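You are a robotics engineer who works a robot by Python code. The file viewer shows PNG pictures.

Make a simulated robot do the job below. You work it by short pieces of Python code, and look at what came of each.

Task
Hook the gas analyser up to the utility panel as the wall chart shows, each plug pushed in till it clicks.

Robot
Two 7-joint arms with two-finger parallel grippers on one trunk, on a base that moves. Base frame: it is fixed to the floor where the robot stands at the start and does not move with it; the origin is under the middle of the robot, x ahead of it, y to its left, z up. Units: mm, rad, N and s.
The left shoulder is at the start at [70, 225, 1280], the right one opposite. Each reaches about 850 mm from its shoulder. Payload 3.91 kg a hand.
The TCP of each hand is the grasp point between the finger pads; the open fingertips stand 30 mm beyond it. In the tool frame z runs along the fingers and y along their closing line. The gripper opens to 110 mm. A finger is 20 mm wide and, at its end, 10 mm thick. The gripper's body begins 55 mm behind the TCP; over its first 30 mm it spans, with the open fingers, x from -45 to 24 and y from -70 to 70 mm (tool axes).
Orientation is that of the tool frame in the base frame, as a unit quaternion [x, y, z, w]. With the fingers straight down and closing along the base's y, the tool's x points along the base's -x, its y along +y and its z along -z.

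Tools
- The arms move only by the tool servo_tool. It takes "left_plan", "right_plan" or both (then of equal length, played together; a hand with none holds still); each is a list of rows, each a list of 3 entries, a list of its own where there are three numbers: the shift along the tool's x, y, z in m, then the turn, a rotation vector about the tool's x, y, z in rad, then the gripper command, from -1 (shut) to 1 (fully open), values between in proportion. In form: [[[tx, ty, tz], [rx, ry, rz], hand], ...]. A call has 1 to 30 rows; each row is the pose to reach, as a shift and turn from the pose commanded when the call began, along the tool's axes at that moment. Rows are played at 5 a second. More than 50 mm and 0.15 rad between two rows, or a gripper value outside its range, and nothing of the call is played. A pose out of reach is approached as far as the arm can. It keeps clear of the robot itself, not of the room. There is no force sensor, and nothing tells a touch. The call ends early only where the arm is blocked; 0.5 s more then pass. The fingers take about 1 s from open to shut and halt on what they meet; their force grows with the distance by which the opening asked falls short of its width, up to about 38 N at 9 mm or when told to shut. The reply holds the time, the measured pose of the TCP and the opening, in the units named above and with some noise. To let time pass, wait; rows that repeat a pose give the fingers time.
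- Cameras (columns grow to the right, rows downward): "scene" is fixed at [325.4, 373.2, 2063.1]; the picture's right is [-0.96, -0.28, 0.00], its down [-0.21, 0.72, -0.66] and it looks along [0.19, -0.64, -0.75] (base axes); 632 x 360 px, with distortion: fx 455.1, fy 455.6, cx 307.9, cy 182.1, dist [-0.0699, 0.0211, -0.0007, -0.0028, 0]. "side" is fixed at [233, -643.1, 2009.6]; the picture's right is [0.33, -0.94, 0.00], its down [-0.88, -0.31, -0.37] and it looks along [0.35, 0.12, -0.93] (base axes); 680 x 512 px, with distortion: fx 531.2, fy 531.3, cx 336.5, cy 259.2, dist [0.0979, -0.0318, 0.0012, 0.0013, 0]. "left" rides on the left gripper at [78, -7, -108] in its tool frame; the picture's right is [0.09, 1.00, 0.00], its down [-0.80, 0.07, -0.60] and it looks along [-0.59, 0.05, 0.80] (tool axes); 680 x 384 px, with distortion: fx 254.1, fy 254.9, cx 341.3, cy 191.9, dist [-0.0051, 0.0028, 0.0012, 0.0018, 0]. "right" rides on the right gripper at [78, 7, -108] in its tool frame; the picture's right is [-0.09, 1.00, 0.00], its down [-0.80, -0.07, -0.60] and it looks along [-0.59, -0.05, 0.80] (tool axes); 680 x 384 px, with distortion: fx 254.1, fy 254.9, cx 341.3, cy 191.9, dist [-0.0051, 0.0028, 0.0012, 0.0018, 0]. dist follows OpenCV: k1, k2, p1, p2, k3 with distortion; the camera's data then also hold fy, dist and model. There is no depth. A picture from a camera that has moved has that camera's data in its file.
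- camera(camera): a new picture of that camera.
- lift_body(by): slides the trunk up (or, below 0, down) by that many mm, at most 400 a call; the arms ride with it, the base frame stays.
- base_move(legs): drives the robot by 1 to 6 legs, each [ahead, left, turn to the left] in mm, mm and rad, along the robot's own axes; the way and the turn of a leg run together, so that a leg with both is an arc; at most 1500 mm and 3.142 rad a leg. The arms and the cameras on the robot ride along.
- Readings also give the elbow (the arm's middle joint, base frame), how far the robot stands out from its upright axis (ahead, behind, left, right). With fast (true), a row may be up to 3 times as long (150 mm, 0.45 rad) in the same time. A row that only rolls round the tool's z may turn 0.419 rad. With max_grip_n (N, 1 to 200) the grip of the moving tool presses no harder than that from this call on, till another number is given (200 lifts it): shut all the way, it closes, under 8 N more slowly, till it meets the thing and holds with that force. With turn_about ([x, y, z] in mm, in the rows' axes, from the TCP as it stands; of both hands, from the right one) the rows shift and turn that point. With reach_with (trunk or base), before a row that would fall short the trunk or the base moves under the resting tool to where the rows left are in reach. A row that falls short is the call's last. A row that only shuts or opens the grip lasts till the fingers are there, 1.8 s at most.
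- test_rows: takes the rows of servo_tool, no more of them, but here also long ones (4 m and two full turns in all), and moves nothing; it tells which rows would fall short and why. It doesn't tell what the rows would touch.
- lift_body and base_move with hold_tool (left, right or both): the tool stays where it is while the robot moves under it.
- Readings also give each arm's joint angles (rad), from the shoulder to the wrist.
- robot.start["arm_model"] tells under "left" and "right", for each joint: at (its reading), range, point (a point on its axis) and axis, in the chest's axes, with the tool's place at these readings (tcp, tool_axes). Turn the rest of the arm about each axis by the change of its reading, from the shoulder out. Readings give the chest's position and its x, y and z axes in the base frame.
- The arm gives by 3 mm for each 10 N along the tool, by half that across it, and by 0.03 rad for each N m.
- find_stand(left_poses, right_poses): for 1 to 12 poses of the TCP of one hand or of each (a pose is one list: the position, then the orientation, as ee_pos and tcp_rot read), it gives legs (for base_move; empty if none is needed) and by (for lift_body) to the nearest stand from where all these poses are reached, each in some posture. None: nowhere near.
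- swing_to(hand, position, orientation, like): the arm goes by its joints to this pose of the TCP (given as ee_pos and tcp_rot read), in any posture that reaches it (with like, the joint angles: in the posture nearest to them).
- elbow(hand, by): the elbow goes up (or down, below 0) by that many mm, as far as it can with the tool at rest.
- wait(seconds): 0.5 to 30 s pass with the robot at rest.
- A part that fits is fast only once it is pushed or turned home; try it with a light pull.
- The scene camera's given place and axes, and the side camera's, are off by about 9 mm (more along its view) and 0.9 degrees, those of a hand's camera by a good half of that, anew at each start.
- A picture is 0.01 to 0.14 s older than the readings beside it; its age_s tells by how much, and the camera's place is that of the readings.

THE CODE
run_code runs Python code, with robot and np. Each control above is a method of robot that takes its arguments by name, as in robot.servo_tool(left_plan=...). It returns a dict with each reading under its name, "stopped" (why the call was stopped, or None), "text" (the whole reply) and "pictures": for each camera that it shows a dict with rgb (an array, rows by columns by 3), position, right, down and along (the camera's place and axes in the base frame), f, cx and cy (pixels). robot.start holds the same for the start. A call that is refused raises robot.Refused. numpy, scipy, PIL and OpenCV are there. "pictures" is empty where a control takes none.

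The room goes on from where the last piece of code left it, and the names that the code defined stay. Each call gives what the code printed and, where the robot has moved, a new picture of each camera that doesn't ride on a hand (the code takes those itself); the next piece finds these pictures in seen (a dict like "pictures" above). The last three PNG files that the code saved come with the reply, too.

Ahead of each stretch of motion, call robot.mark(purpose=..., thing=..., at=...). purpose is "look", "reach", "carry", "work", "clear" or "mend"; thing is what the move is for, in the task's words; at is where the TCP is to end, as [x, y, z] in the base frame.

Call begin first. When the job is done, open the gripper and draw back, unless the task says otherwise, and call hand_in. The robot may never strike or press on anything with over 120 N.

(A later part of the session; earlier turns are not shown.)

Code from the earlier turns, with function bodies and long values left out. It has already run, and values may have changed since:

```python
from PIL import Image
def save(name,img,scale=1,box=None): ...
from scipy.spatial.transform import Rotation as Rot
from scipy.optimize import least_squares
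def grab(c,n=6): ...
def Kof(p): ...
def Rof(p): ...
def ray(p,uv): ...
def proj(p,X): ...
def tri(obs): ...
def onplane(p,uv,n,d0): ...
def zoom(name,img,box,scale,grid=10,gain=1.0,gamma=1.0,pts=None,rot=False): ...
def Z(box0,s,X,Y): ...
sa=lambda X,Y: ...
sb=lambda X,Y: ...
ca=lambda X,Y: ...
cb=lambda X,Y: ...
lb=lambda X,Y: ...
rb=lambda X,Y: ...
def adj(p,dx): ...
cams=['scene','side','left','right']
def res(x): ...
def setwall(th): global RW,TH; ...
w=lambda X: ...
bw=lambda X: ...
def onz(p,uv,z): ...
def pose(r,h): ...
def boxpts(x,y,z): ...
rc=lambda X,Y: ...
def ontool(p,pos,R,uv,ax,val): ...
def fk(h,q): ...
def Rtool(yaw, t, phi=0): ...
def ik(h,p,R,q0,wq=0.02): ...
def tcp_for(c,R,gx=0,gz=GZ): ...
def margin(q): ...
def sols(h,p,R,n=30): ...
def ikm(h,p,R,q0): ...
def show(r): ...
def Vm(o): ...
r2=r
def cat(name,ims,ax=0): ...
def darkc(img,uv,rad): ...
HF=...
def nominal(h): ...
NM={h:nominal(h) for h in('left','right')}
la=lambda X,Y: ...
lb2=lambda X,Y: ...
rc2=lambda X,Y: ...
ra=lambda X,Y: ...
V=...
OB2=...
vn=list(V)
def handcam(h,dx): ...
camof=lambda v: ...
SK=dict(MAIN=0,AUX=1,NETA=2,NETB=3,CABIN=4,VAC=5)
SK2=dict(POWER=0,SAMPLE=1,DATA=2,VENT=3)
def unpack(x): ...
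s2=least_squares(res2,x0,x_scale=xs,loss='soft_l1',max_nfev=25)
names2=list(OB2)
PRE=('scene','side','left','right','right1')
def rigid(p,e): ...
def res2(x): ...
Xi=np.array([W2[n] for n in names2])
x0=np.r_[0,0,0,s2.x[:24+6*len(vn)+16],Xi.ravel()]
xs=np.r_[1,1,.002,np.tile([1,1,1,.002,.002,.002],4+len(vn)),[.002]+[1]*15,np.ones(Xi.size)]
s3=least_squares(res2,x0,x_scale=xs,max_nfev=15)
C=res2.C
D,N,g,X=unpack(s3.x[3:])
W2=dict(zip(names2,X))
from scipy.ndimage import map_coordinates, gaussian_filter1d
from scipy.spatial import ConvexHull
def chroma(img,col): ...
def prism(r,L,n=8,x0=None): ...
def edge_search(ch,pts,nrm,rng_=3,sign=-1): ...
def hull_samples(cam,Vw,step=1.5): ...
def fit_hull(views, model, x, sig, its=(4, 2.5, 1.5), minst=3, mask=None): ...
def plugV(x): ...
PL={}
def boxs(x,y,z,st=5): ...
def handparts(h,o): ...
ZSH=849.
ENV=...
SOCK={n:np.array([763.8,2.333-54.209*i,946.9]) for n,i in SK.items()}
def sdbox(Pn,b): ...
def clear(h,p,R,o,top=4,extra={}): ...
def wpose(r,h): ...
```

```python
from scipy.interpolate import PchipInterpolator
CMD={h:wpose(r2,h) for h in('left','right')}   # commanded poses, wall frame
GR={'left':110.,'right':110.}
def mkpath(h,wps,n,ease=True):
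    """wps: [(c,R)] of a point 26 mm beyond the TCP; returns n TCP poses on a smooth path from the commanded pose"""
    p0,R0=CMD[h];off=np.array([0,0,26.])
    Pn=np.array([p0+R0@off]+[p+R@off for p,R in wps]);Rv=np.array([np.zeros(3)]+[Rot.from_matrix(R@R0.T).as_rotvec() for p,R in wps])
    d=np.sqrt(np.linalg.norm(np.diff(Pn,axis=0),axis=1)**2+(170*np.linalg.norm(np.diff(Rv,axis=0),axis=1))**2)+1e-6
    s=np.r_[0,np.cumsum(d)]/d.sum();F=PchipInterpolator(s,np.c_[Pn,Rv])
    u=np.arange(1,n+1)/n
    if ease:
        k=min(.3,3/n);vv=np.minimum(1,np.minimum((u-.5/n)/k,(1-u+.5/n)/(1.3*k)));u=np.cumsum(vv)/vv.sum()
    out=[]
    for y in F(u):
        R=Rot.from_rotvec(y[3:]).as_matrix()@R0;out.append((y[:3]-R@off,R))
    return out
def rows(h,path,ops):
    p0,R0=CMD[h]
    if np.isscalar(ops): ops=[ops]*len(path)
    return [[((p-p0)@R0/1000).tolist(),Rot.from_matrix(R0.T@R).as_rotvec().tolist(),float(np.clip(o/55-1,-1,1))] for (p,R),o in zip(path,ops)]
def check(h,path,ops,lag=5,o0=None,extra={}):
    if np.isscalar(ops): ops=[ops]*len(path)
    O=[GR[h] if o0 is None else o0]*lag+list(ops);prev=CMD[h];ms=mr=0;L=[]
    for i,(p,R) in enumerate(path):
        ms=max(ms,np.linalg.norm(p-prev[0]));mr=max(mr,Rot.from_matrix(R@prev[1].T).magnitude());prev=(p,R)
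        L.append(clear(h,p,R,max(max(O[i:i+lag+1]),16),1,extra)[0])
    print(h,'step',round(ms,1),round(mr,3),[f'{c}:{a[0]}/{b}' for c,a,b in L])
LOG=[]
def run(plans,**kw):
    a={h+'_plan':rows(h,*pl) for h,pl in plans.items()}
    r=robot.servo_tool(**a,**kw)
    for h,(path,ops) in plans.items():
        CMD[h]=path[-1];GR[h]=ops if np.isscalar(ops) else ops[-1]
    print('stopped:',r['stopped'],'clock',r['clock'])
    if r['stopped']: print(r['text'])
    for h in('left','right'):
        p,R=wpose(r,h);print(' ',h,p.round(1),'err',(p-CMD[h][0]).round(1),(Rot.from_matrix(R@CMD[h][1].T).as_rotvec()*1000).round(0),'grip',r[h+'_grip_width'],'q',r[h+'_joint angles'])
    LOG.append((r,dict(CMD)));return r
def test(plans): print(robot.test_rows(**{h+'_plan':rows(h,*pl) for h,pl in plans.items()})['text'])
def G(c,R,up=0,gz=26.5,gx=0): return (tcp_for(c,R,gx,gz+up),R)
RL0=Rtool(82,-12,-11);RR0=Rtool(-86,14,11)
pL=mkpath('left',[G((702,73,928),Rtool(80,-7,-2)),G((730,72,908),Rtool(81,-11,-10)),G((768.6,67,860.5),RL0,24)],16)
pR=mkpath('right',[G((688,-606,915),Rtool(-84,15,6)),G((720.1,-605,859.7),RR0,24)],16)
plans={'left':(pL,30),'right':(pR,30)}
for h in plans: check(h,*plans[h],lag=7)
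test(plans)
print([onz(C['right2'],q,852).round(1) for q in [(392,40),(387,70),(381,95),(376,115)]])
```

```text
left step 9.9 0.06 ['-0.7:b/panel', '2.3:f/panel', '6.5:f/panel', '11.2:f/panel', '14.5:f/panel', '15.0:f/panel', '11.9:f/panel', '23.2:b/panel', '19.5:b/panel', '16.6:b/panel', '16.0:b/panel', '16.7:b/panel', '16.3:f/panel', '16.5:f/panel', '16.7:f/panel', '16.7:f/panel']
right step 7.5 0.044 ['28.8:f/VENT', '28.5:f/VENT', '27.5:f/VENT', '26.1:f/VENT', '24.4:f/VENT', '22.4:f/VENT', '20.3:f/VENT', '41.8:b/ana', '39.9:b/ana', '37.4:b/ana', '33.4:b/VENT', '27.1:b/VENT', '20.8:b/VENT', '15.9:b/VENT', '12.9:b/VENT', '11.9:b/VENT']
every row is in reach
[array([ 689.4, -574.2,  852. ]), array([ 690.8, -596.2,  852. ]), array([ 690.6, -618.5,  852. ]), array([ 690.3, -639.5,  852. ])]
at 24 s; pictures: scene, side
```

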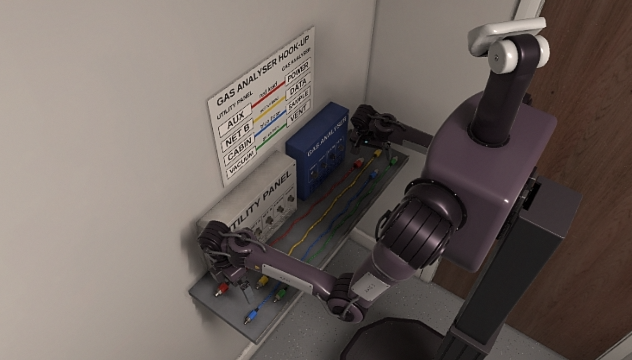

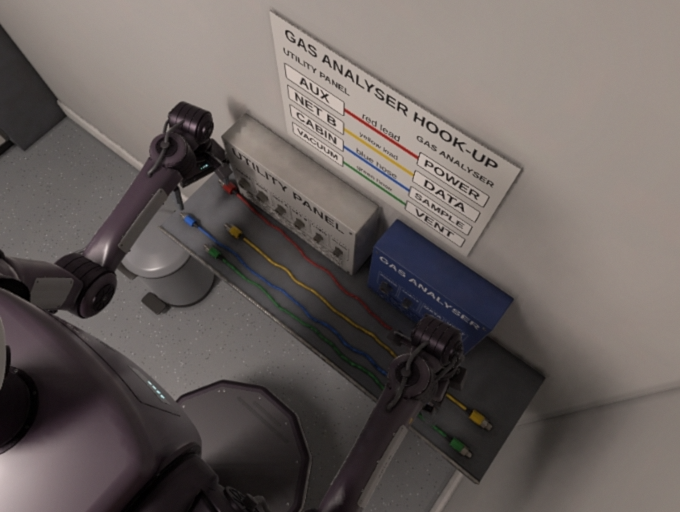

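```python
robot.mark(purpose='reach',thing='red lead plugs',at=bw(pL[-1][0]).tolist())
r=run(plans)
def look(h,n=6):
    p=grab(h,n);c=adj(p,D[h])
    Rt=Rof(p)@NM[h][1].T;pt=p['position']-Rt@NM[h][0]
    c['tool']=(w(pt),RW.T@Rt);return c
L3={h:look(h) for h in('left','right')}
for h,n in(('left','redL'),('right','redR')):
    c=L3[h];print(h,c['tool'][0]-CMD[h][0])
    x=fit_hull([(c,chroma(c['rgb'],'red'))],plugV,np.r_[PL[n][:6],11,23.2],np.array([5,5,5,5,3,5,.02,.3]));print(x.round(1),fit_hull.rms)
    zoom(h+'.png',c['rgb'],(240,20,440,240),5,gain=1.8,gamma=.8,pts=proj(c,plugV(x)))
    PL[n+'3']=x
cat('a.png',[Image.fromarray(L3[h]['rgb']).resize((1020,576)) for h in L3],1)
```

```text
stopped: None clock 28.0
  left [760.3  79.6 909.2] err [-0.4  0.8  0.2] [ 5.  2. -5.] grip 30.0 q [0.351, -0.108, 0.611, 1.279, 0.049, -1.497, 0.815]
  right [ 708.6 -596.   907.3] err [-1.3 -2.5 -0.5] [-5. -0.  3.] grip 29.7 q [-0.005, 0.218, -0.044, 1.56, 0.115, -1.34, 1.456]
left [-0.72   0.655 -0.336]
[769.8  67.6 859.1  85.2   0.4  -5.2  11.   23.3] 0.09954598862243935
right [-0.874 -2.185  0.321]
[ 720.2 -605.4  860.6  -94.5    0.4   -1.8   11.    22.8] 0.07330734800612426
at 28 s; pictures: scene, side, left.png, right.png, a.png
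```

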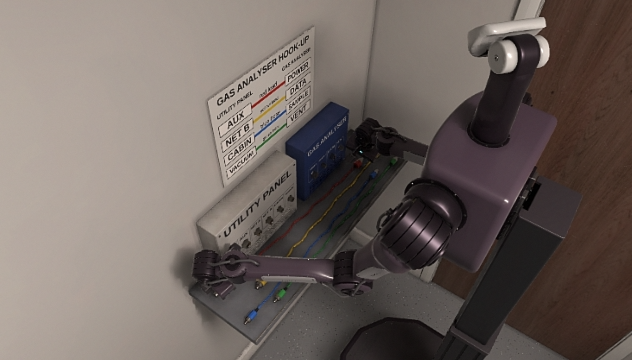

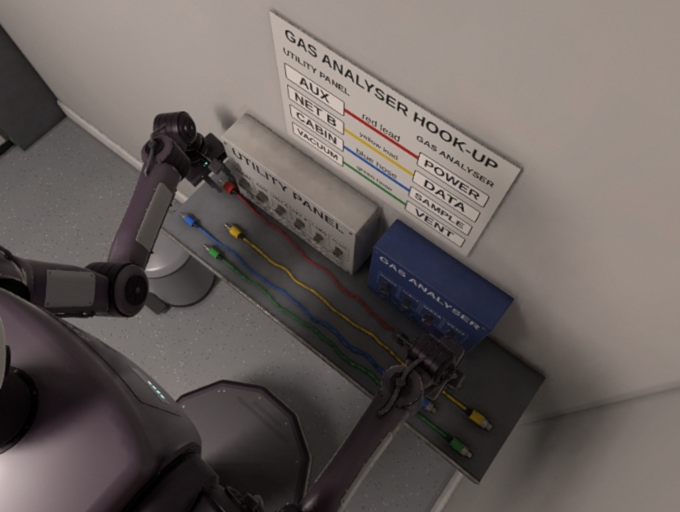

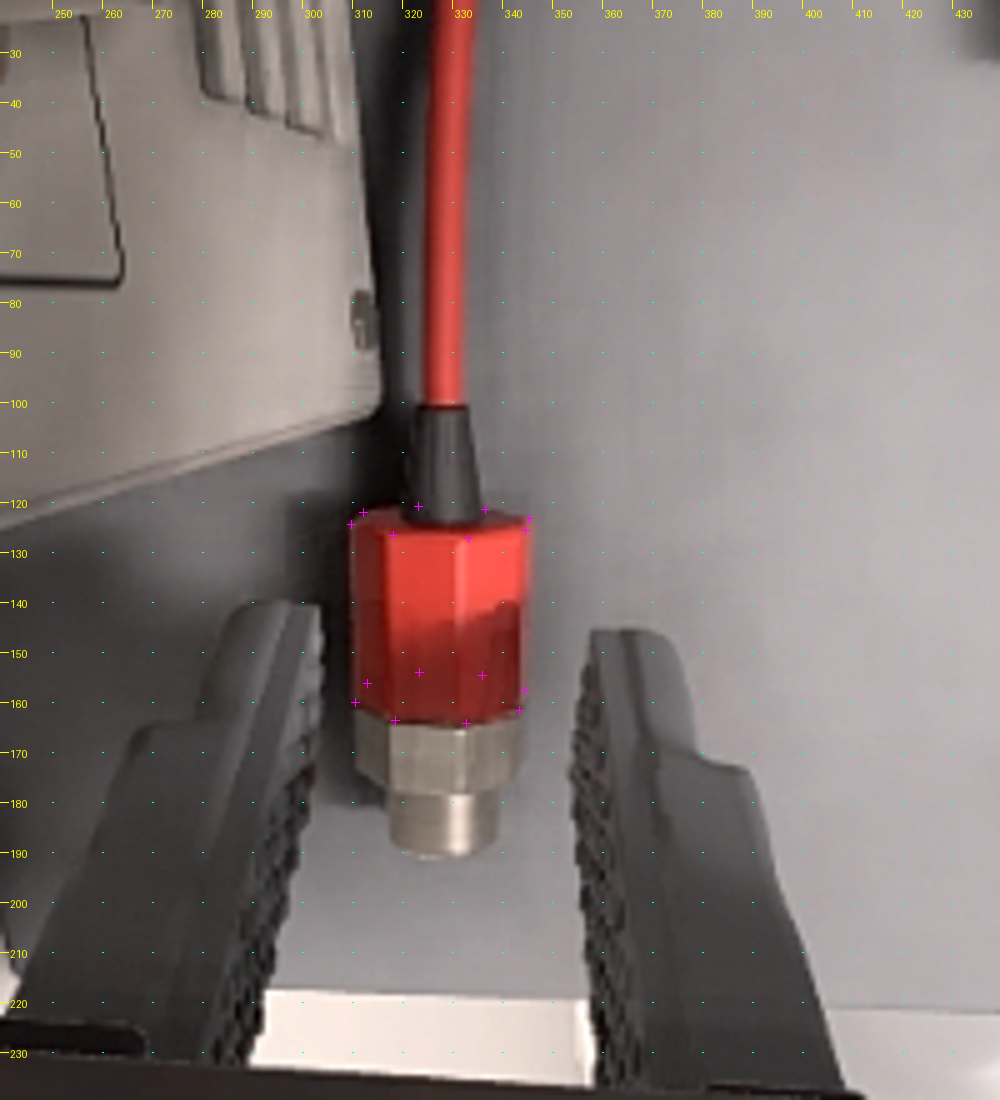

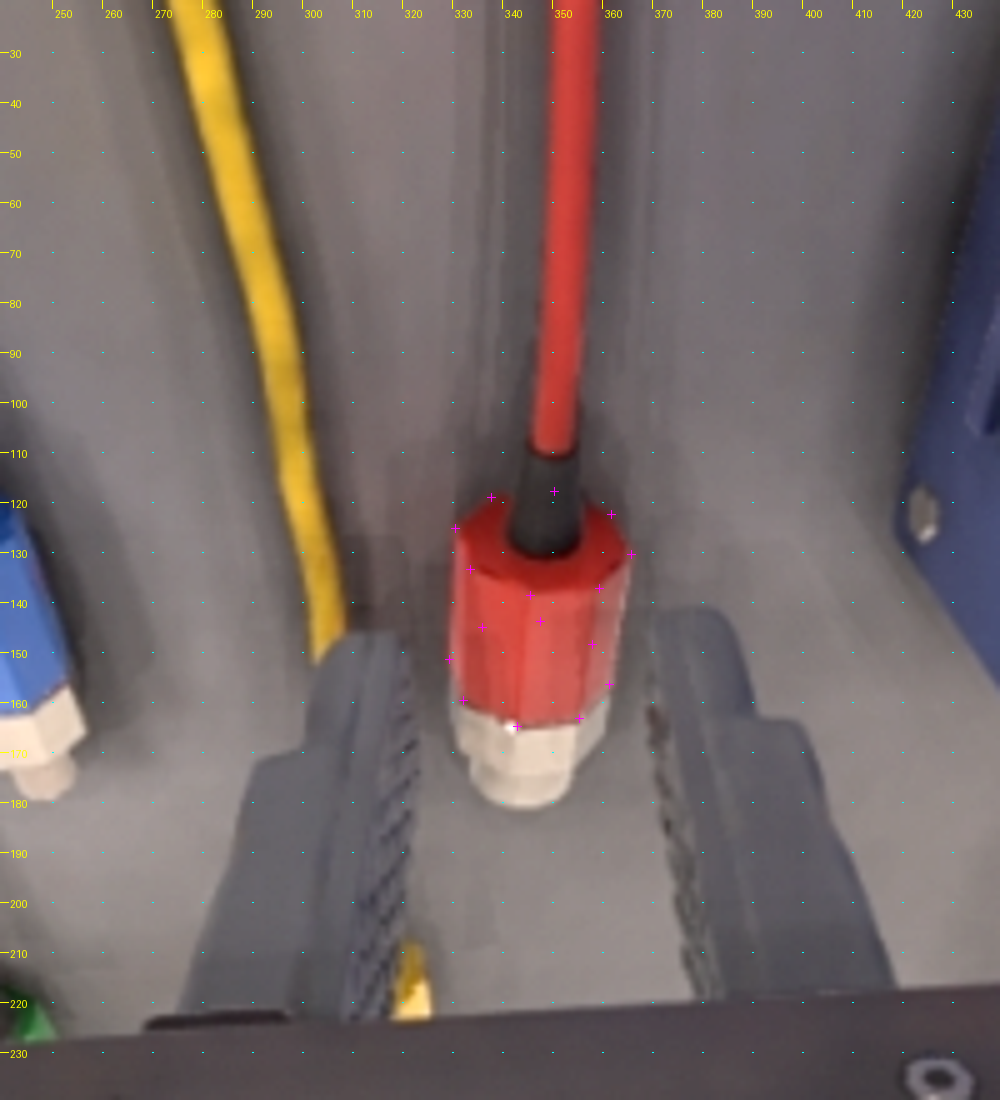

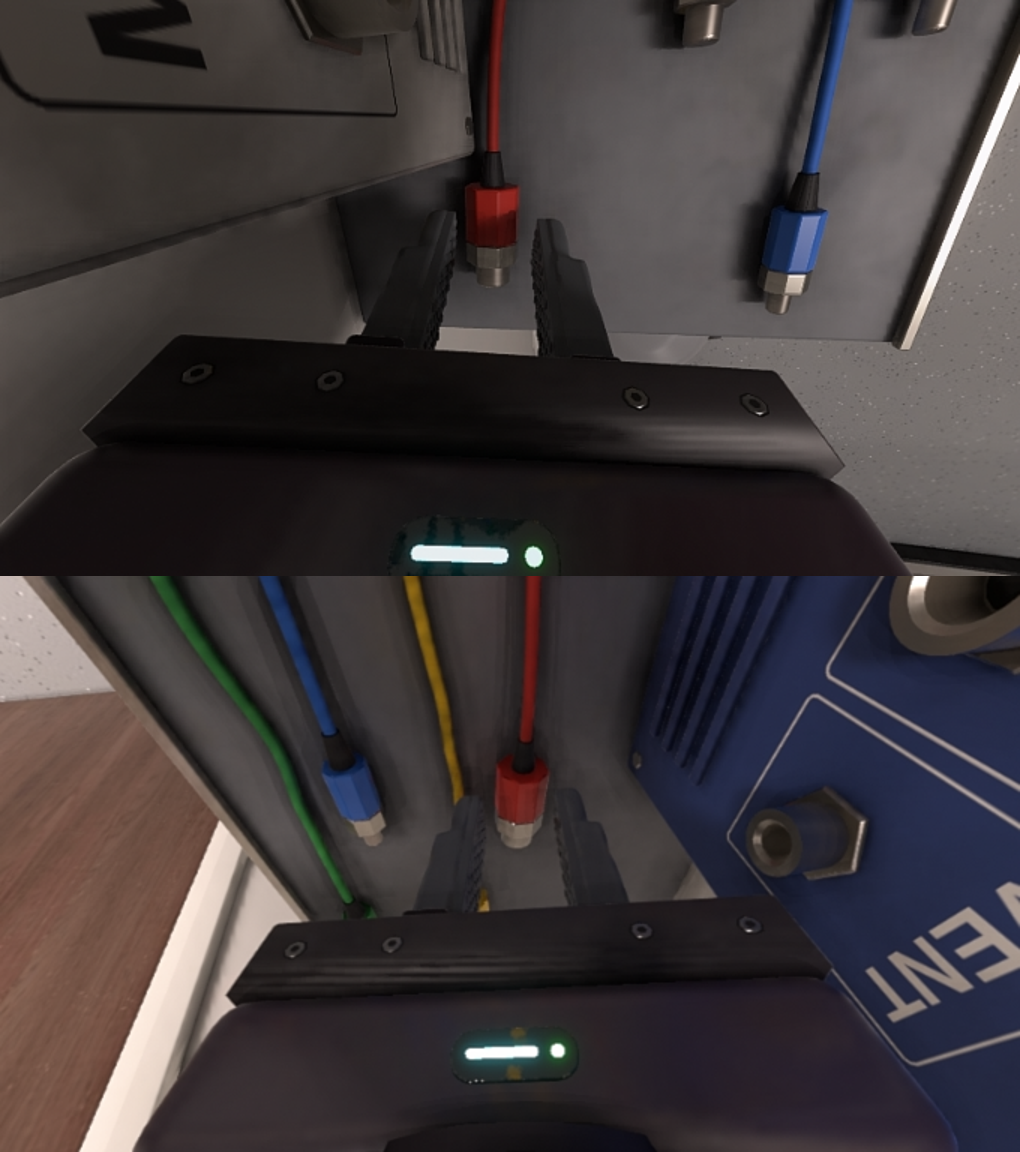

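```python
c=L3['left'];x=PL['redL3'];Rp=Rot.from_euler('ZYX',x[3:6],degrees=True).as_matrix()
lz=lambda X,Y:Z((240,20),5,X,Y)
def inplug(c,x,uv,zp):
    Rp=Rot.from_euler('ZY',x[3:5],degrees=True).as_matrix();o,d=ray(c,uv);o=(w(o)-x[:3])@Rp;d=w(d)@Rp;return (o+(zp-o[2])/d[2]*d).round(1)
print('nut front',inplug(c,x,lz(430,793),10),'pin tip',inplug(c,x,lz(440,858),6),'pin sides',inplug(c,x,lz(388,815),0),inplug(c,x,lz(499,815),0),'boot end',inplug(c,x,lz(443,406),3))
for h in L3: CMD[h]=L3[h]['tool']
cL=np.r_[PL['redL3'][:2],860.0];cR=np.r_[PL['redR3'][:2],860.3]
RL0=Rtool(83,-12,-11)
def down(h,g,n=6): return mkpath(h,[g],n)
pL=down('left',G(cL+[0,1,0],RL0));pR=down('right',G(cR+[-.4,-.5,0],RR0))
plans={'left':(pL+pL[-1:],[30]*6+[0]),'right':(pR+pR[-1:],[30]*6+[0])}
for h in plans: check(h,*plans[h])
robot.mark(purpose='reach',thing='red lead plugs',at=bw(pL[-1][0]).tolist())
r=run(plans)
L4={h:look(h) for h in('left','right')}
def intool(c,x):
    p,R=c['tool'];ax=Rot.from_euler('ZYX',x[3:6],degrees=True).as_matrix()[:,0]@R
    return ((x[:3]-p)@R).round(2),np.degrees([np.arctan2(ax[2],-ax[0]),np.arcsin(ax[1])]).round(1)
cat('a.png',[zoom(None,L4[h]['rgb'],(260,60,420,240),5,gain=1.8,gamma=.8) for h in L4])
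```

```text
nut front [21.8  0.7 10. ] pin tip [32.9  1.2  6. ] pin sides [29.7 -7.7  0. ] [28.2  8.4  0. ] boot end [-25.9   0.6   3. ]
left step 6.1 0.006 ['17.0:f/panel', '16.1:f/panel', '11.7:f/shelf', '5.8:f/shelf', '2.1:f/shelf', '0.8:f/shelf', '0.8:f/shelf']
right step 6.0 0.002 ['11.9:b/VENT', '9.6:b/VENT', '7.9:b/VENT', '5.7:f/shelf', '2.0:f/shelf', '0.8:f/shelf', '0.8:f/shelf']
stopped: None clock 30.2
  left [766.1  74.7 886.9] err [0.6 0.  1.5] [ 1. -3.  5.] grip 22.0 q [0.368, -0.105, 0.625, 1.189, 0.058, -1.412, 0.82]
  right [ 714.  -598.1  885.7] err [-0.5  1.7  0.2] [10. -1. -4.] grip 21.3 q [0.021, 0.197, -0.028, 1.47, 0.108, -1.281, 1.45]
at 30 s; pictures: scene, side, a.png
```

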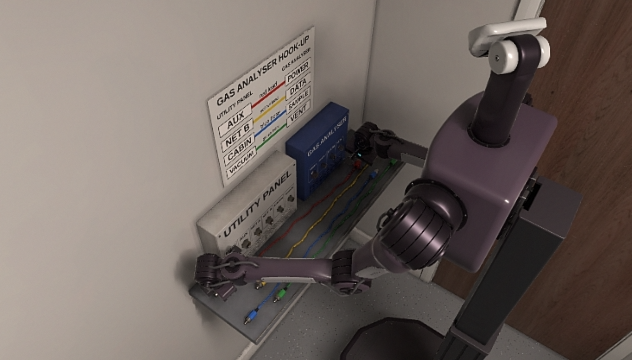

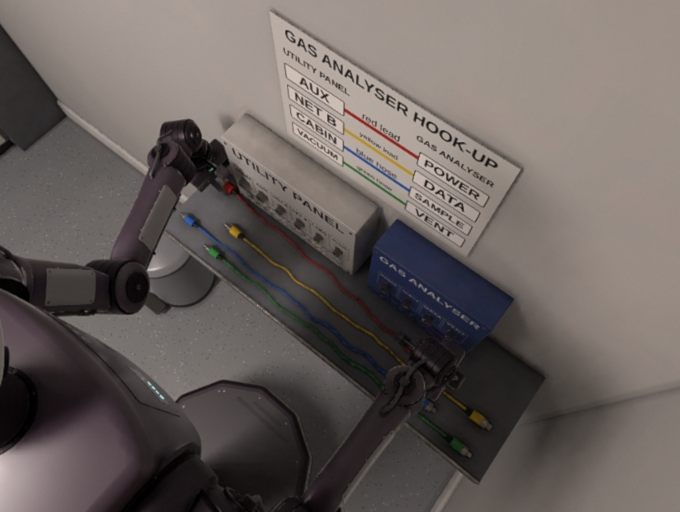

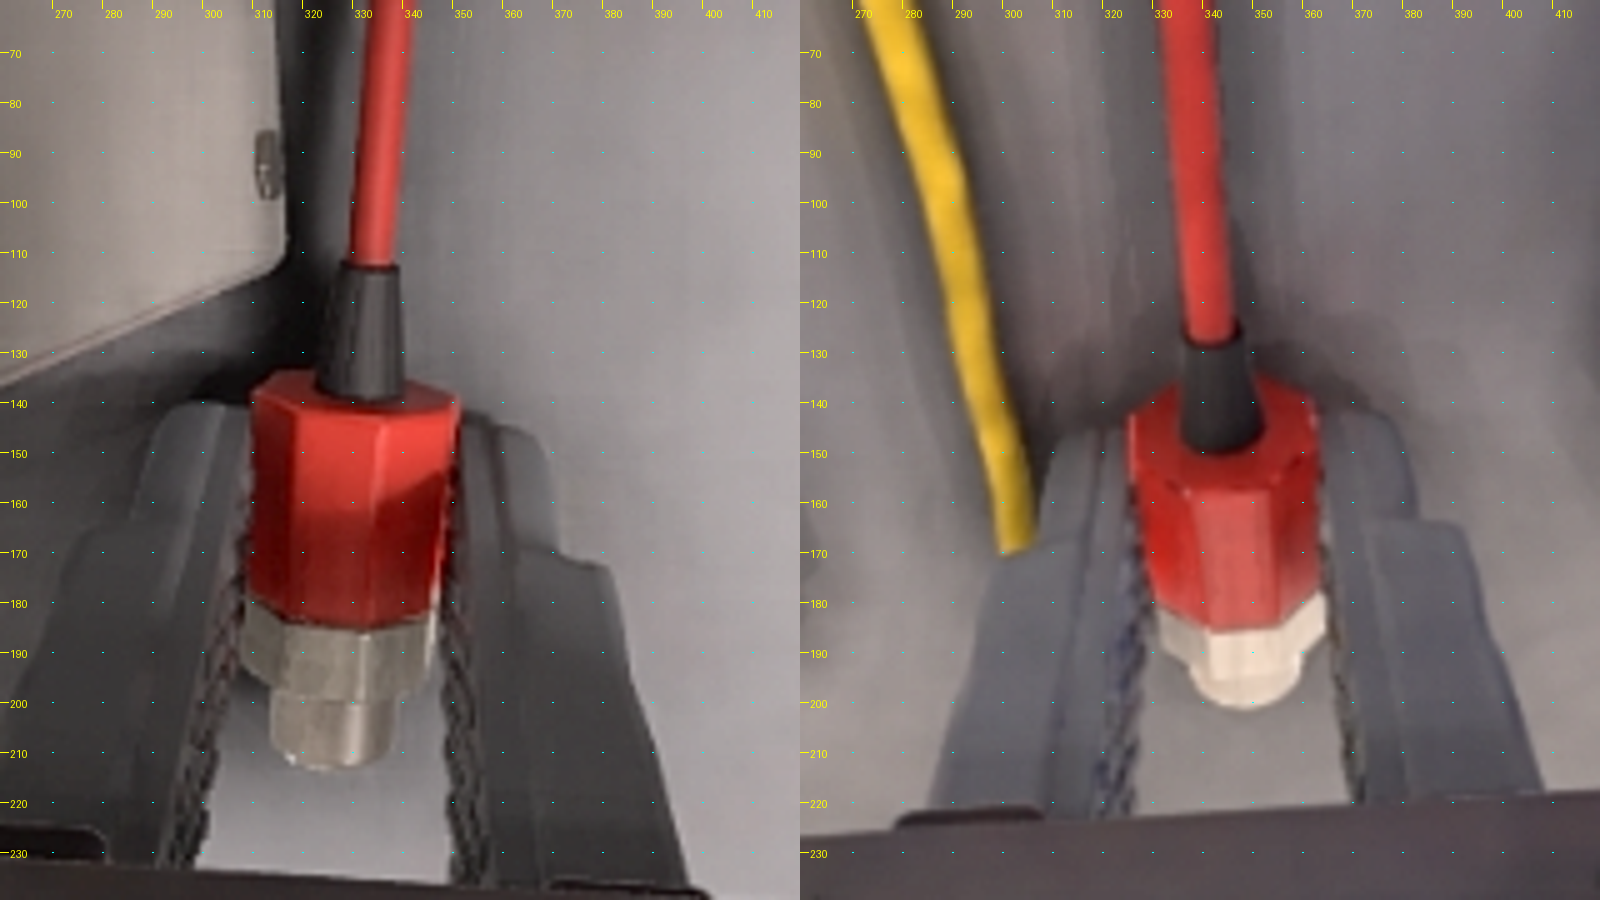

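```python
def toolV(c):
    p,R=c['tool']
    def m(x):  # x,y,z in tool; t (deg), yaw (deg), roll (deg), r, L
        Rp=Rplug(x);return bw(p+(prism(x[6],x[7])@Rp.T+x[:3])@R.T)
    return m
def Rplug(x): return Rtool(0,x[3]).T@Rot.from_euler('ZX',[x[4],x[5]],degrees=True).as_matrix()
def fit_held(c,col,t,r_,gz,L=23.2,sr=.02):
    x=fit_hull([(c,chroma(c['rgb'],col))],toolV(c),np.array([0,0,gz,t,0,0,r_,L]),np.array([4,1,2,3,1,4,sr,.2]));return x
for h,t in(('left',-12),('right',14)):
    x=fit_held(L4[h],'red',t,11,26.5);print(h,x.round(2),fit_hull.rms,(L4[h]['tool'][0]+L4[h]['tool'][1]@x[:3]).round(1),L4[h]['tool'][0]-CMD[h][0])
cN=np.array([706,66,860.4])
p1=mkpath('left',[G((755,68,866),Rtool(85,-12,-10)),G((720,67,865),Rtool(89,-12,-3)),G(cN,Rtool(90,-12,0))],9)
sv=CMD['left'];CMD['left']=p1[-1]
p2=mkpath('left',[G(cN,Rtool(90,14,0),gz=24.5)],7);CMD['left']=sv
plans={'left':(p1+p1[-1:]+p2,[0]*9+[31]*8)}
check('left',*plans['left'],o0=22);test(plans)
```

```text
left [  2.     0.24  25.67 -11.53   0.43   4.12  11.    22.92] 0.17559865728867952 [769.2  67.  861.8] [-0.004  0.005  0.602]
right [-0.18 -0.22 27.15 13.98 -0.65 -1.66 11.   23.23] 0.14423367647781918 [ 717.9 -603.9  860.3] [-1.825  2.255  0.647]
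left step 10.1 0.099 ['2.7:f/shelf', '6.1:f/shelf', '8.1:f/shelf', '8.6:f/shelf', '9.1:f/shelf', '9.6:f/shelf', '8.0:f/shelf', '6.4:f/shelf', '5.9:f/shelf', '5.9:f/shelf', '6.0:f/shelf', '6.4:f/shelf', '6.9:f/shelf', '5.8:f/shelf', '4.6:f/shelf', '3.9:f/shelf', '3.6:f/shelf']
every row is in reach
at 30 s; pictures: scene, side
```

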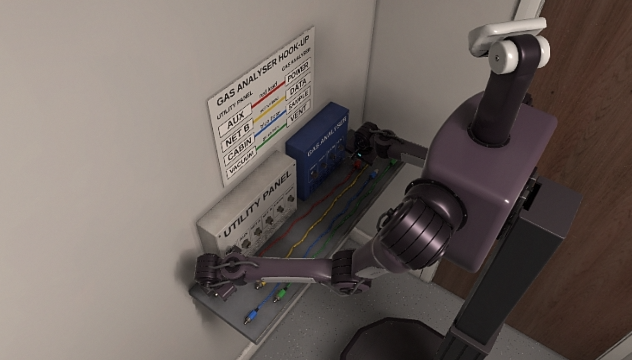

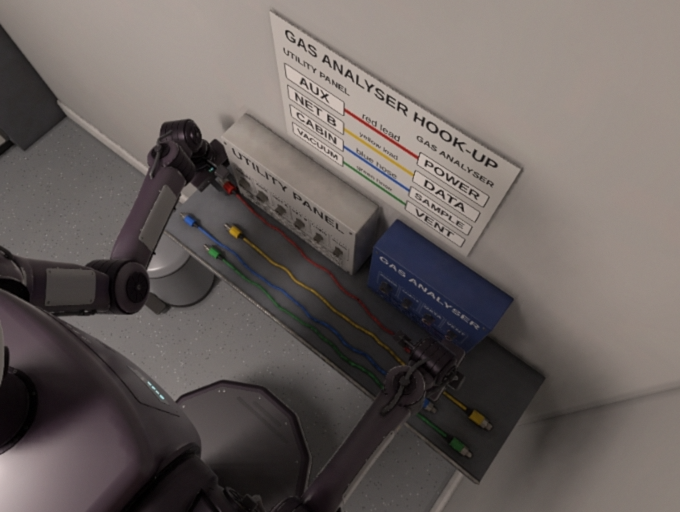

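```python
p1=mkpath('left',[G((755,67,866),Rtool(85,-12,-10),gx=2,gz=26),G((720,66,865),Rtool(89,-12,-3),gx=2,gz=26),G(cN,Rtool(90,-12,0),gx=2,gz=26.2)],9)
robot.mark(purpose='carry',thing='red lead, left plug, away from the panel',at=bw(p1[-1][0]).tolist())
r=run({'left':(p1+p1[-1:],[0]*9+[31])})
p2=mkpath('left',[G(cN,Rtool(90,14,0),gz=24.5)],7)
robot.mark(purpose='reach',thing='red lead, left plug',at=bw(p2[-1][0]).tolist())
r=run({'left':(p2,31)})
c=look('left');L5=c
x=fit_hull([(c,chroma(c['rgb'],'red'))],plugV,np.r_[cN,90,0,0,11,23.2],np.array([5,5,5,5,3,5,.02,.3]));print(x.round(1),fit_hull.rms,intool(c,x),c['tool'][0]-CMD['left'][0])
zoom('a.png',c['rgb'],(240,20,440,240),5,gain=1.8,gamma=.8,pts=proj(c,plugV(x)))
```

```text
stopped: None clock 32.9
  left [706.   75.4 886.8] err [0.  2.  1.2] [-2. -4.  2.] grip 30.9 q [0.239, -0.087, 0.511, 1.326, 0.18, -1.585, 0.932]
  right [ 714.2 -598.1  885.7] err [-0.3  1.8  0.2] [10. -1. -4.] grip 21.2 q [0.021, 0.197, -0.028, 1.47, 0.108, -1.281, 1.45]
stopped: None clock 34.6
  left [706.3  60.3 882.8] err [ 0.3  0.3 -1.4] [-4. -4. -1.] grip 30.9 q [0.11, 0.188, -0.143, 1.381, 0.443, -1.484, 1.271]
  right [ 714.3 -597.9  885.7] err [-0.2  1.9  0.2] [10. -1. -4.] grip 21.2 q [0.021, 0.197, -0.03, 1.47, 0.108, -1.281, 1.45]
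[703.8  69.4 859.7  92.    0.    0.3  11.   23. ] 0.061638465752830135 (array([-4.16,  1.79, 25.34]), array([13.9,  2. ])) [-0.441 -0.784 -0.905]
at 35 s; pictures: scene, side, a.png
```

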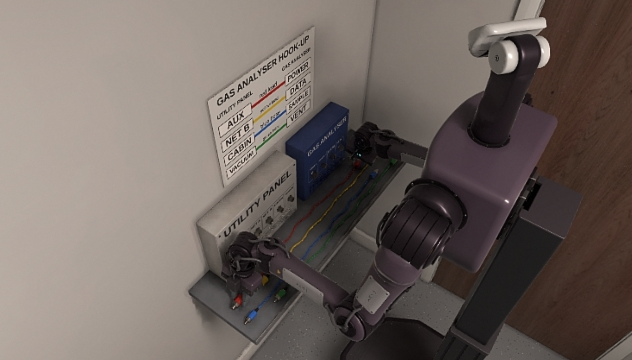

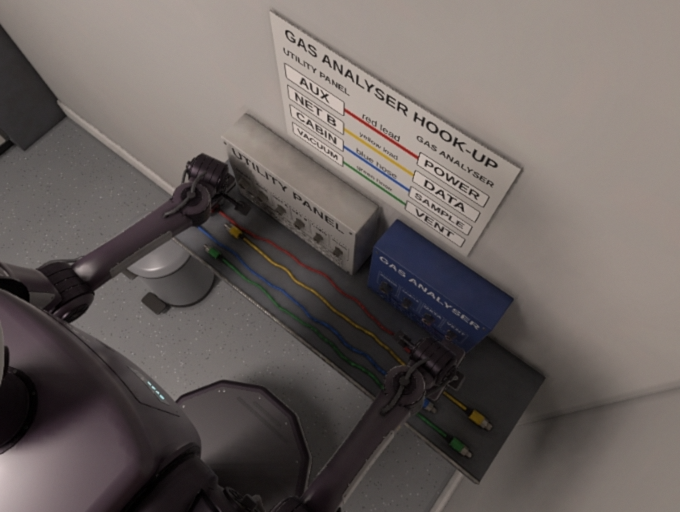

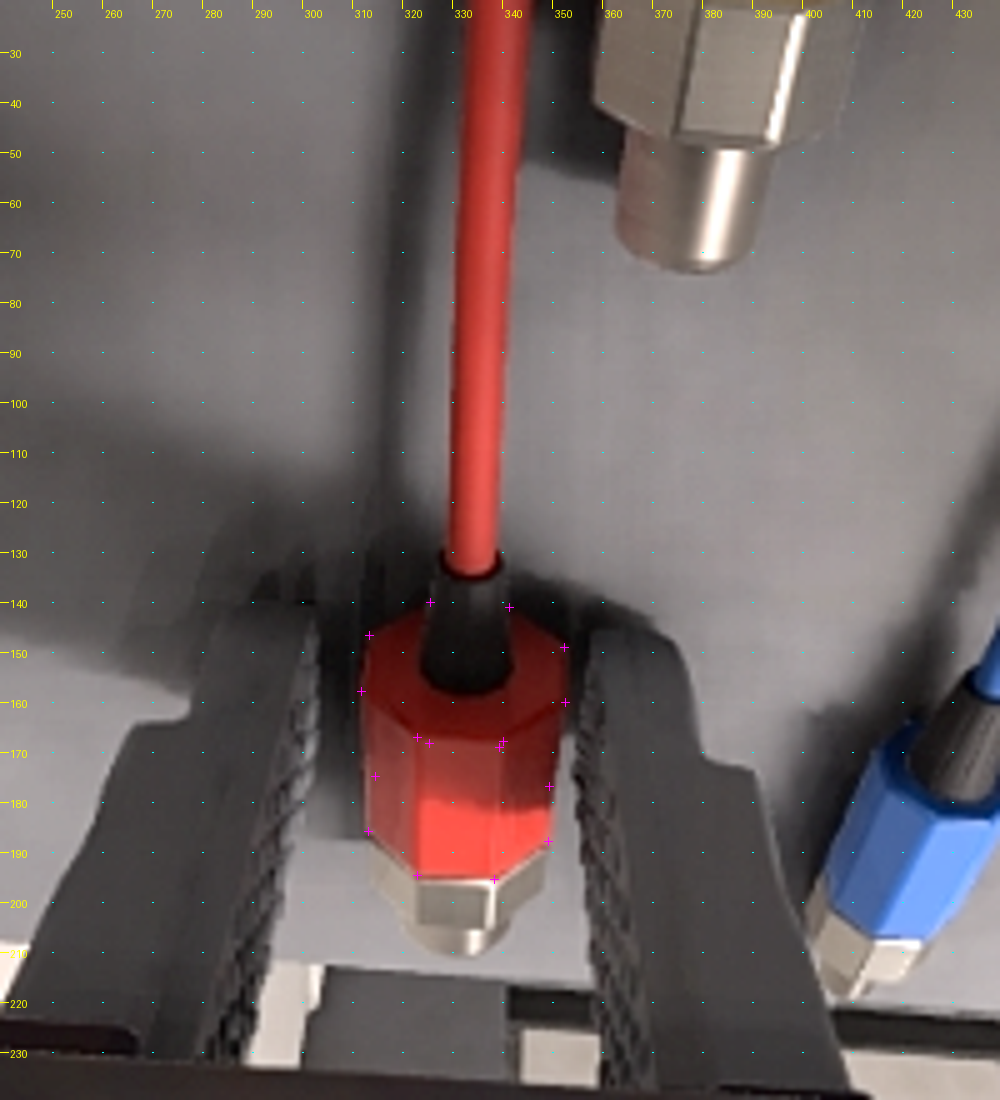

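```python
CMD['left']=L5['tool']
pL=mkpath('left',[G(x[:3]+[.3,-.5,0],Rtool(91,14,0),gz=24.5)],2)
robot.mark(purpose='reach',thing='red lead, left plug',at=bw(pL[-1][0]).tolist())
r=run({'left':(pL+pL[-1:],[31,31,0])})
L6={h:look(h) for h in('left','right')}
HELD={}
for h,gz in(('left',24.5),('right',27)):
    x=fit_held(L6[h],'red',14,11,gz);HELD[h]=x;print(h,x.round(2),fit_hull.rms,(L6[h]['tool'][0]+L6[h]['tool'][1]@x[:3]).round(1),L6[h]['tool'][0]-CMD[h][0])
def GH(h,c,yaw,phi=0,pitch=0):
    x=HELD[h];R=Rtool(yaw,x[3]+pitch,phi);return (np.array(c,float)-R@x[:3],R)
for h in L6: CMD[h]=L6[h]['tool']
TIP=33.
def pre(n,gap=14): return SOCK[n]-[TIP+gap,0,0]
pL=mkpath('left',[GH('left',(702,62,895),88),GH('left',(696,20,950),58),GH('left',(700,-40,953),12),GH('left',pre('AUX'),0)],22)
pR=mkpath('right',[GH('right',(707,-597,895),-84,9),GH('right',(696,-535,950),-56,4),GH('right',(700,-420,953),-12),GH('right',pre('POWER'),0)],22)
plans={'left':(pL,0),'right':(pR,0)}
for h in plans: check(h,*plans[h],o0=22)
test(plans)
```

```text
stopped: None clock 36.2
  left [704.8  63.6 885.2] err [0.5 0.6 1.8] [-3. -3.  4.] grip 21.3 q [0.108, 0.194, -0.136, 1.386, 0.45, -1.492, 1.274]
  right [ 714.3 -597.9  885.7] err [-0.2  1.9  0.2] [10. -1. -4.] grip 21.2 q [0.021, 0.197, -0.028, 1.47, 0.108, -1.281, 1.45]
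left [-0.72  0.01 27.63 12.86  0.33  0.98 11.   23.57] 0.09840742594794524 [705.9  70.9 857.7] [1.771 0.599 0.884]
right [-0.25 -0.22 27.22 14.24 -0.66 -1.25 11.   23.27] 0.13181193139763084 [ 718.2 -603.8  860.2] [-1.541  2.423  0.561]
left step 15.4 0.103 ['7.0:f/shelf', '9.6:b/MAIN', '10.2:b/MAIN', '16.1:b/MAIN', '21.2:b/panel', '21.8:b/panel', '23.7:b/panel', '26.1:b/panel', '28.6:b/panel', '30.9:b/panel', '33.5:b/panel', '36.6:b/panel', '40.1:b/panel', '43.9:b/panel', '48.0:b/panel', '48.8:b/panel', '49.6:b/panel', '50.3:b/panel', '46.5:f/AUX', '41.6:f/AUX', '38.5:f/AUX', '37.4:f/AUX']
right step 16.5 0.102 ['5.7:f/shelf', '10.6:b/VENT', '20.0:b/VENT', '27.8:b/ana', '29.4:b/ana', '31.0:b/ana', '32.8:b/ana', '34.7:b/ana', '36.5:b/ana', '38.1:b/ana', '40.1:b/ana', '42.4:b/ana', '45.1:b/ana', '48.1:b/ana', '48.8:f/SAMPLE', '51.1:f/SAMPLE', '50.2:f/POWER', '50.0:f/POWER', '45.8:f/POWER', '40.9:f/POWER', '37.9:f/POWER', '36.9:f/POWER']
every row is in reach
at 36 s; pictures: scene, side
```

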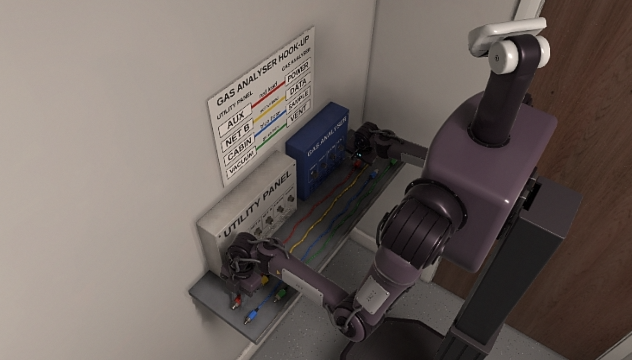

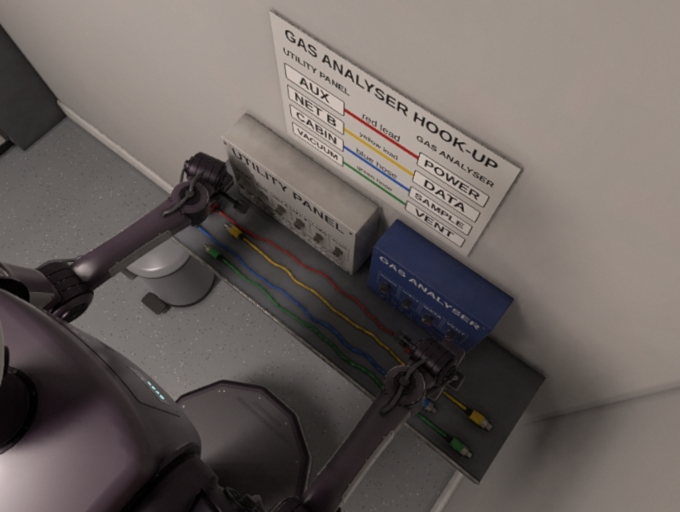

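```python
HELD['left'][:4]=[0.4,0,25.5,13.5]
pL=mkpath('left',[GH('left',(702,62,895),88),GH('left',(696,20,950),58),GH('left',(700,-40,953),12),GH('left',pre('AUX'),0)],22)
robot.mark(purpose='carry',thing='red lead plugs to AUX and POWER',at=bw(pL[-1][0]).tolist())
r=run({'left':(pL,0),'right':(pR,0)})
L7={h:look(h,8) for h in('left','right')}
for h in L7:
    print(h,L7[h]['tool'][0]-CMD[h][0])
    zoom(h+'.png',L7[h]['rgb'],(160,60,520,250),4,grid=20,gain=1.8,gamma=.8,pts=proj(L7[h],bw(np.array(list(SOCK.values())))))
cat('a.png',[Image.fromarray(L7[h]['rgb']).resize((1020,576)) for h in L7],1)
```

```text
stopped: None clock 41.1
  left [709.5 -52.4 971.9] err [-1.8 -0.5  0.1] [-4.  1.  2.] grip 21.1 q [-0.04, 0.01, -0.003, 1.803, -0.185, -1.527, 0.211]
  right [ 711.3 -398.4  970.8] err [ 1.4 -1.5 -2.4] [-2.  4.  1.] grip 21.2 q [0.051, 0.065, -0.209, 1.726, -0.449, -1.515, 0.646]
left [-0.464 -0.361 -0.525]
right [ 1.856 -0.314 -2.235]
at 41 s; pictures: scene, side, left.png, right.png, a.png
```

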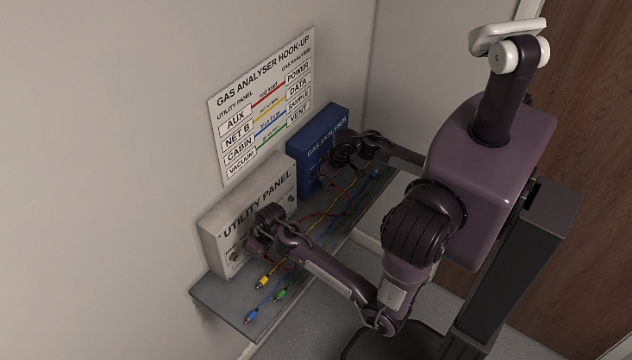

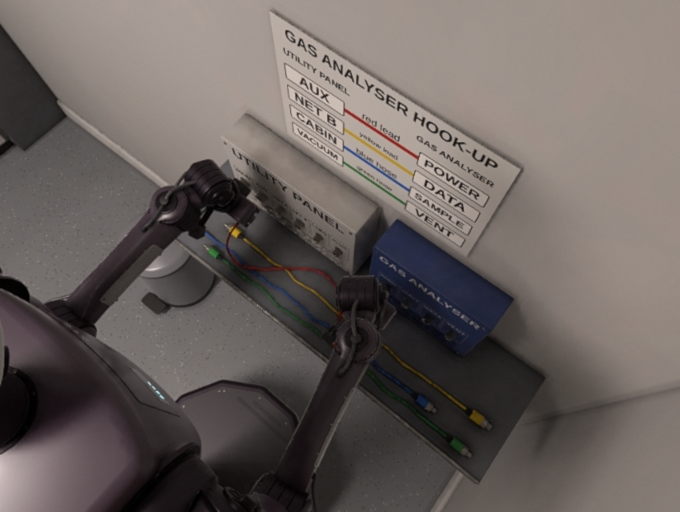

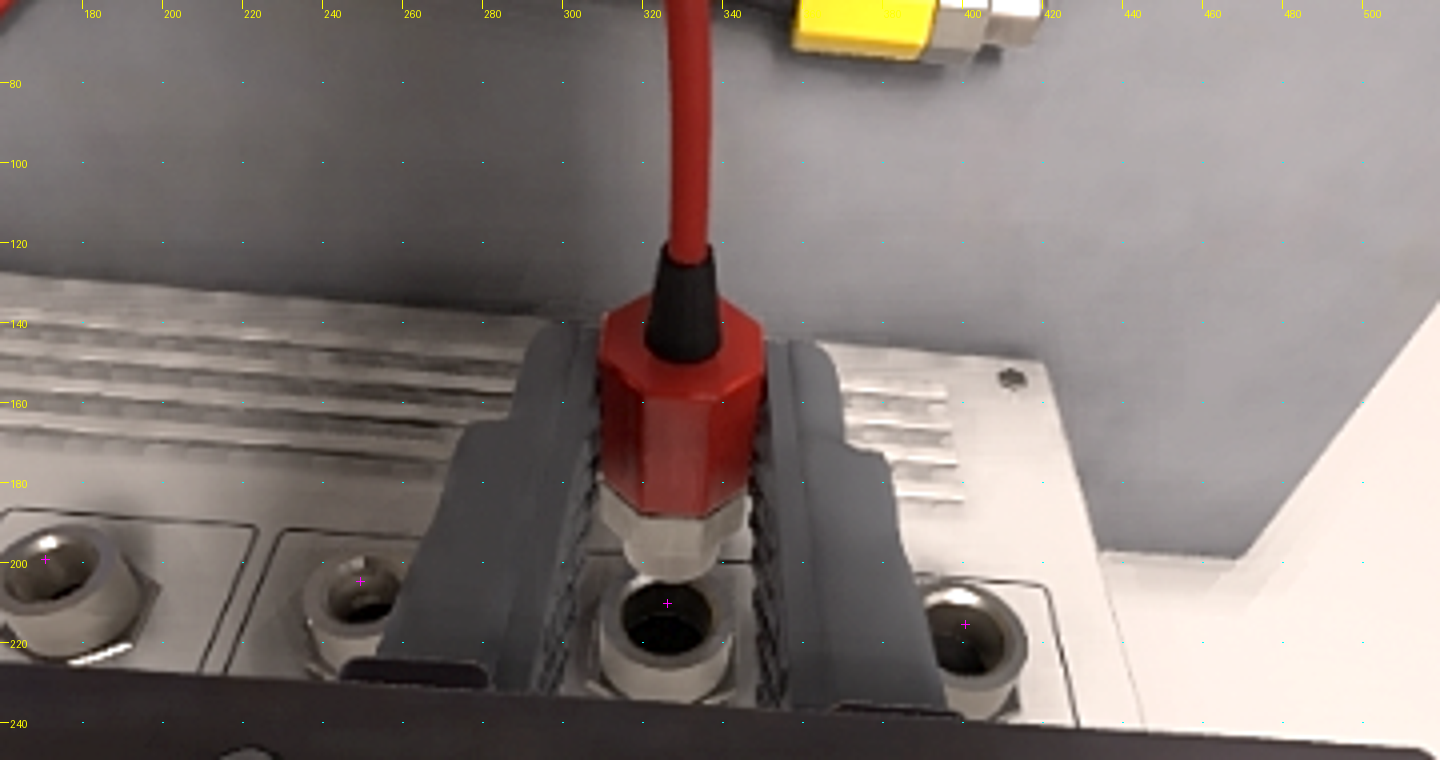

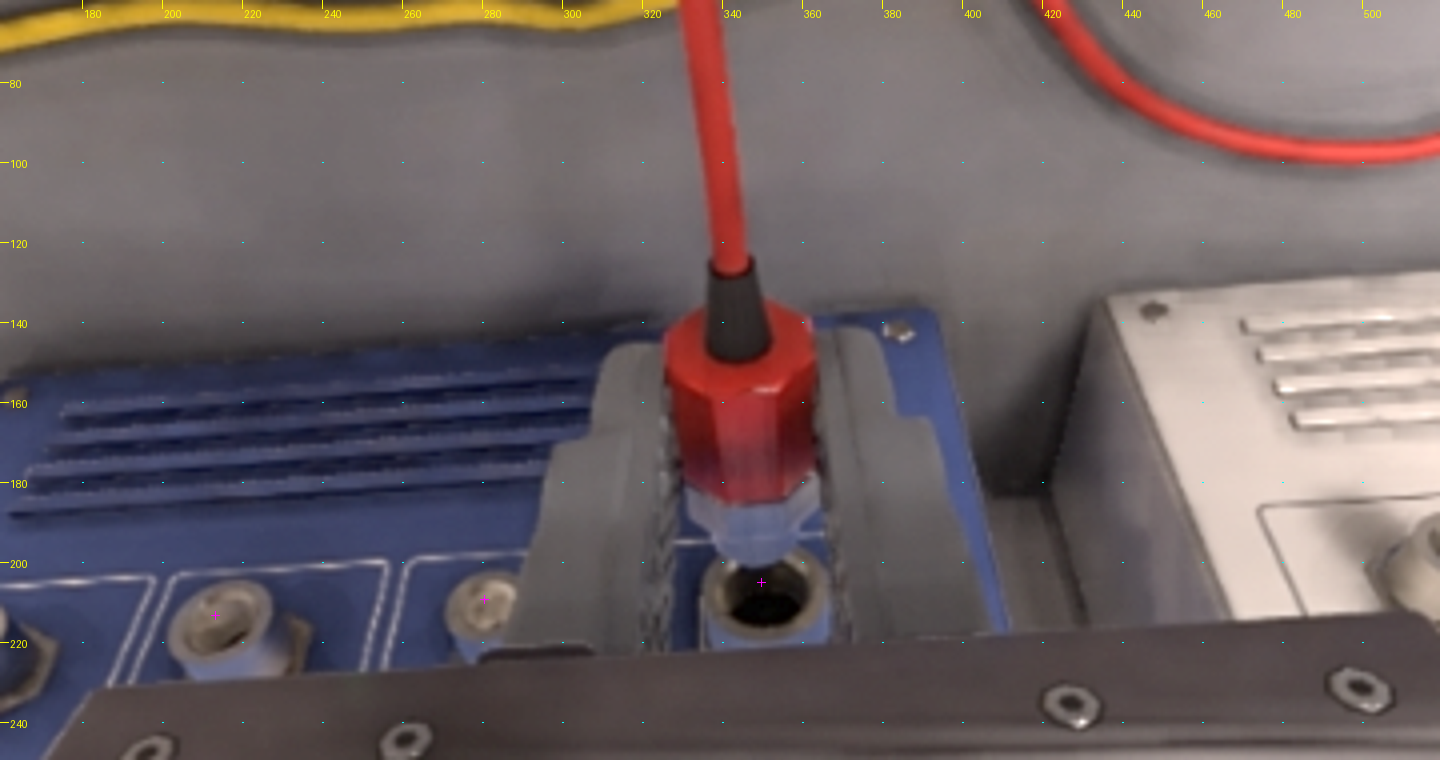

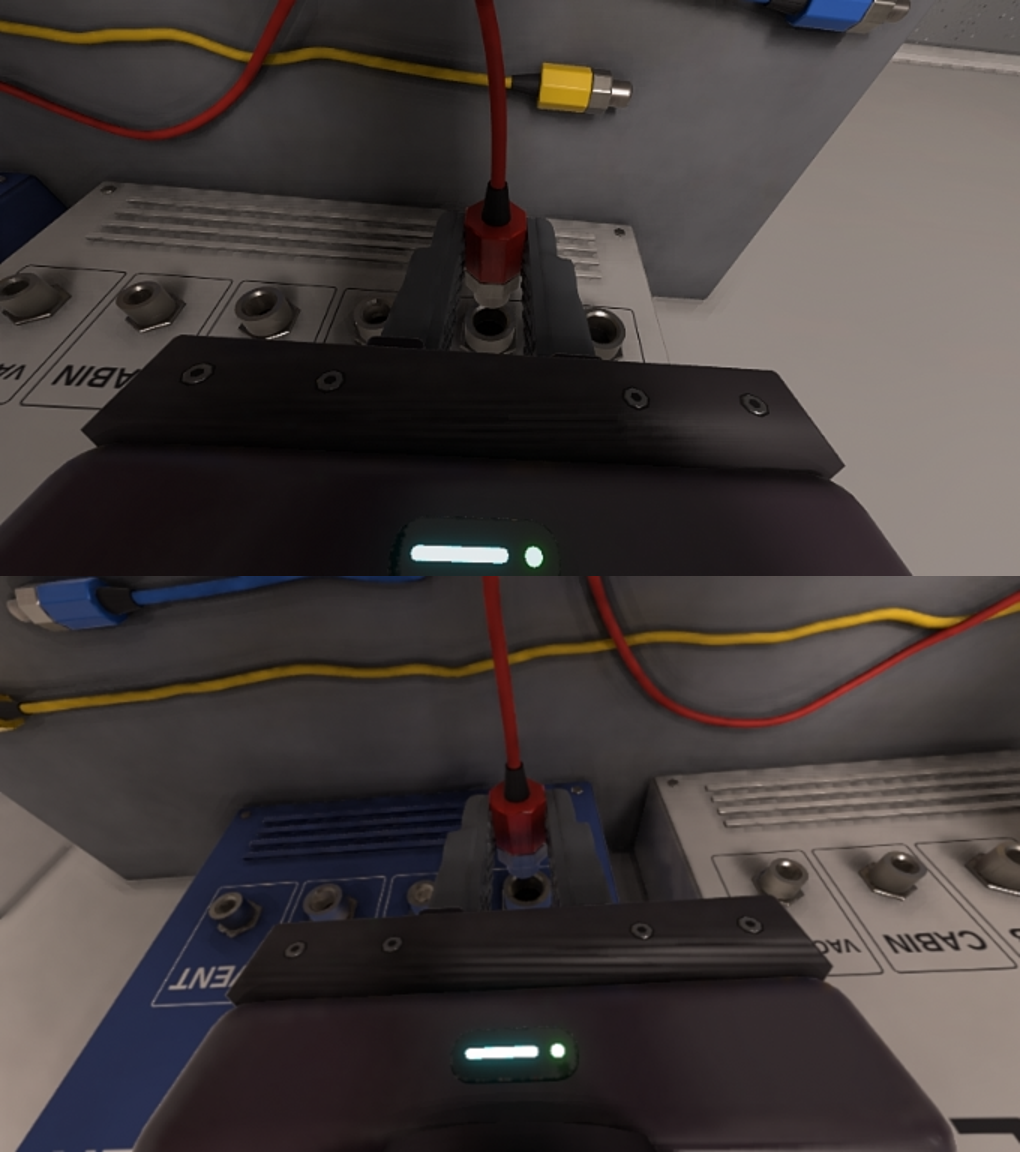

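```python
cat('a.png',[zoom(None,L7['left']['rgb'],(295,110,365,240),11,gain=2,gamma=.8),zoom(None,L7['right']['rgb'],(312,105,382,235),11,gain=2,gamma=.8)])
zoom('b.png',L7['left']['rgb'],(0,110,280,290),5.5,gain=2,gamma=.8)
cat('c.png',[zoom(None,L7['right']['rgb'],(90,145,310,295),6,gain=2,gamma=.8),zoom(None,L7['right']['rgb'],(430,125,680,275),6,gain=1.5,gamma=.8)],1)
```

```text
at 41 s; pictures: a.png, b.png, c.png
```

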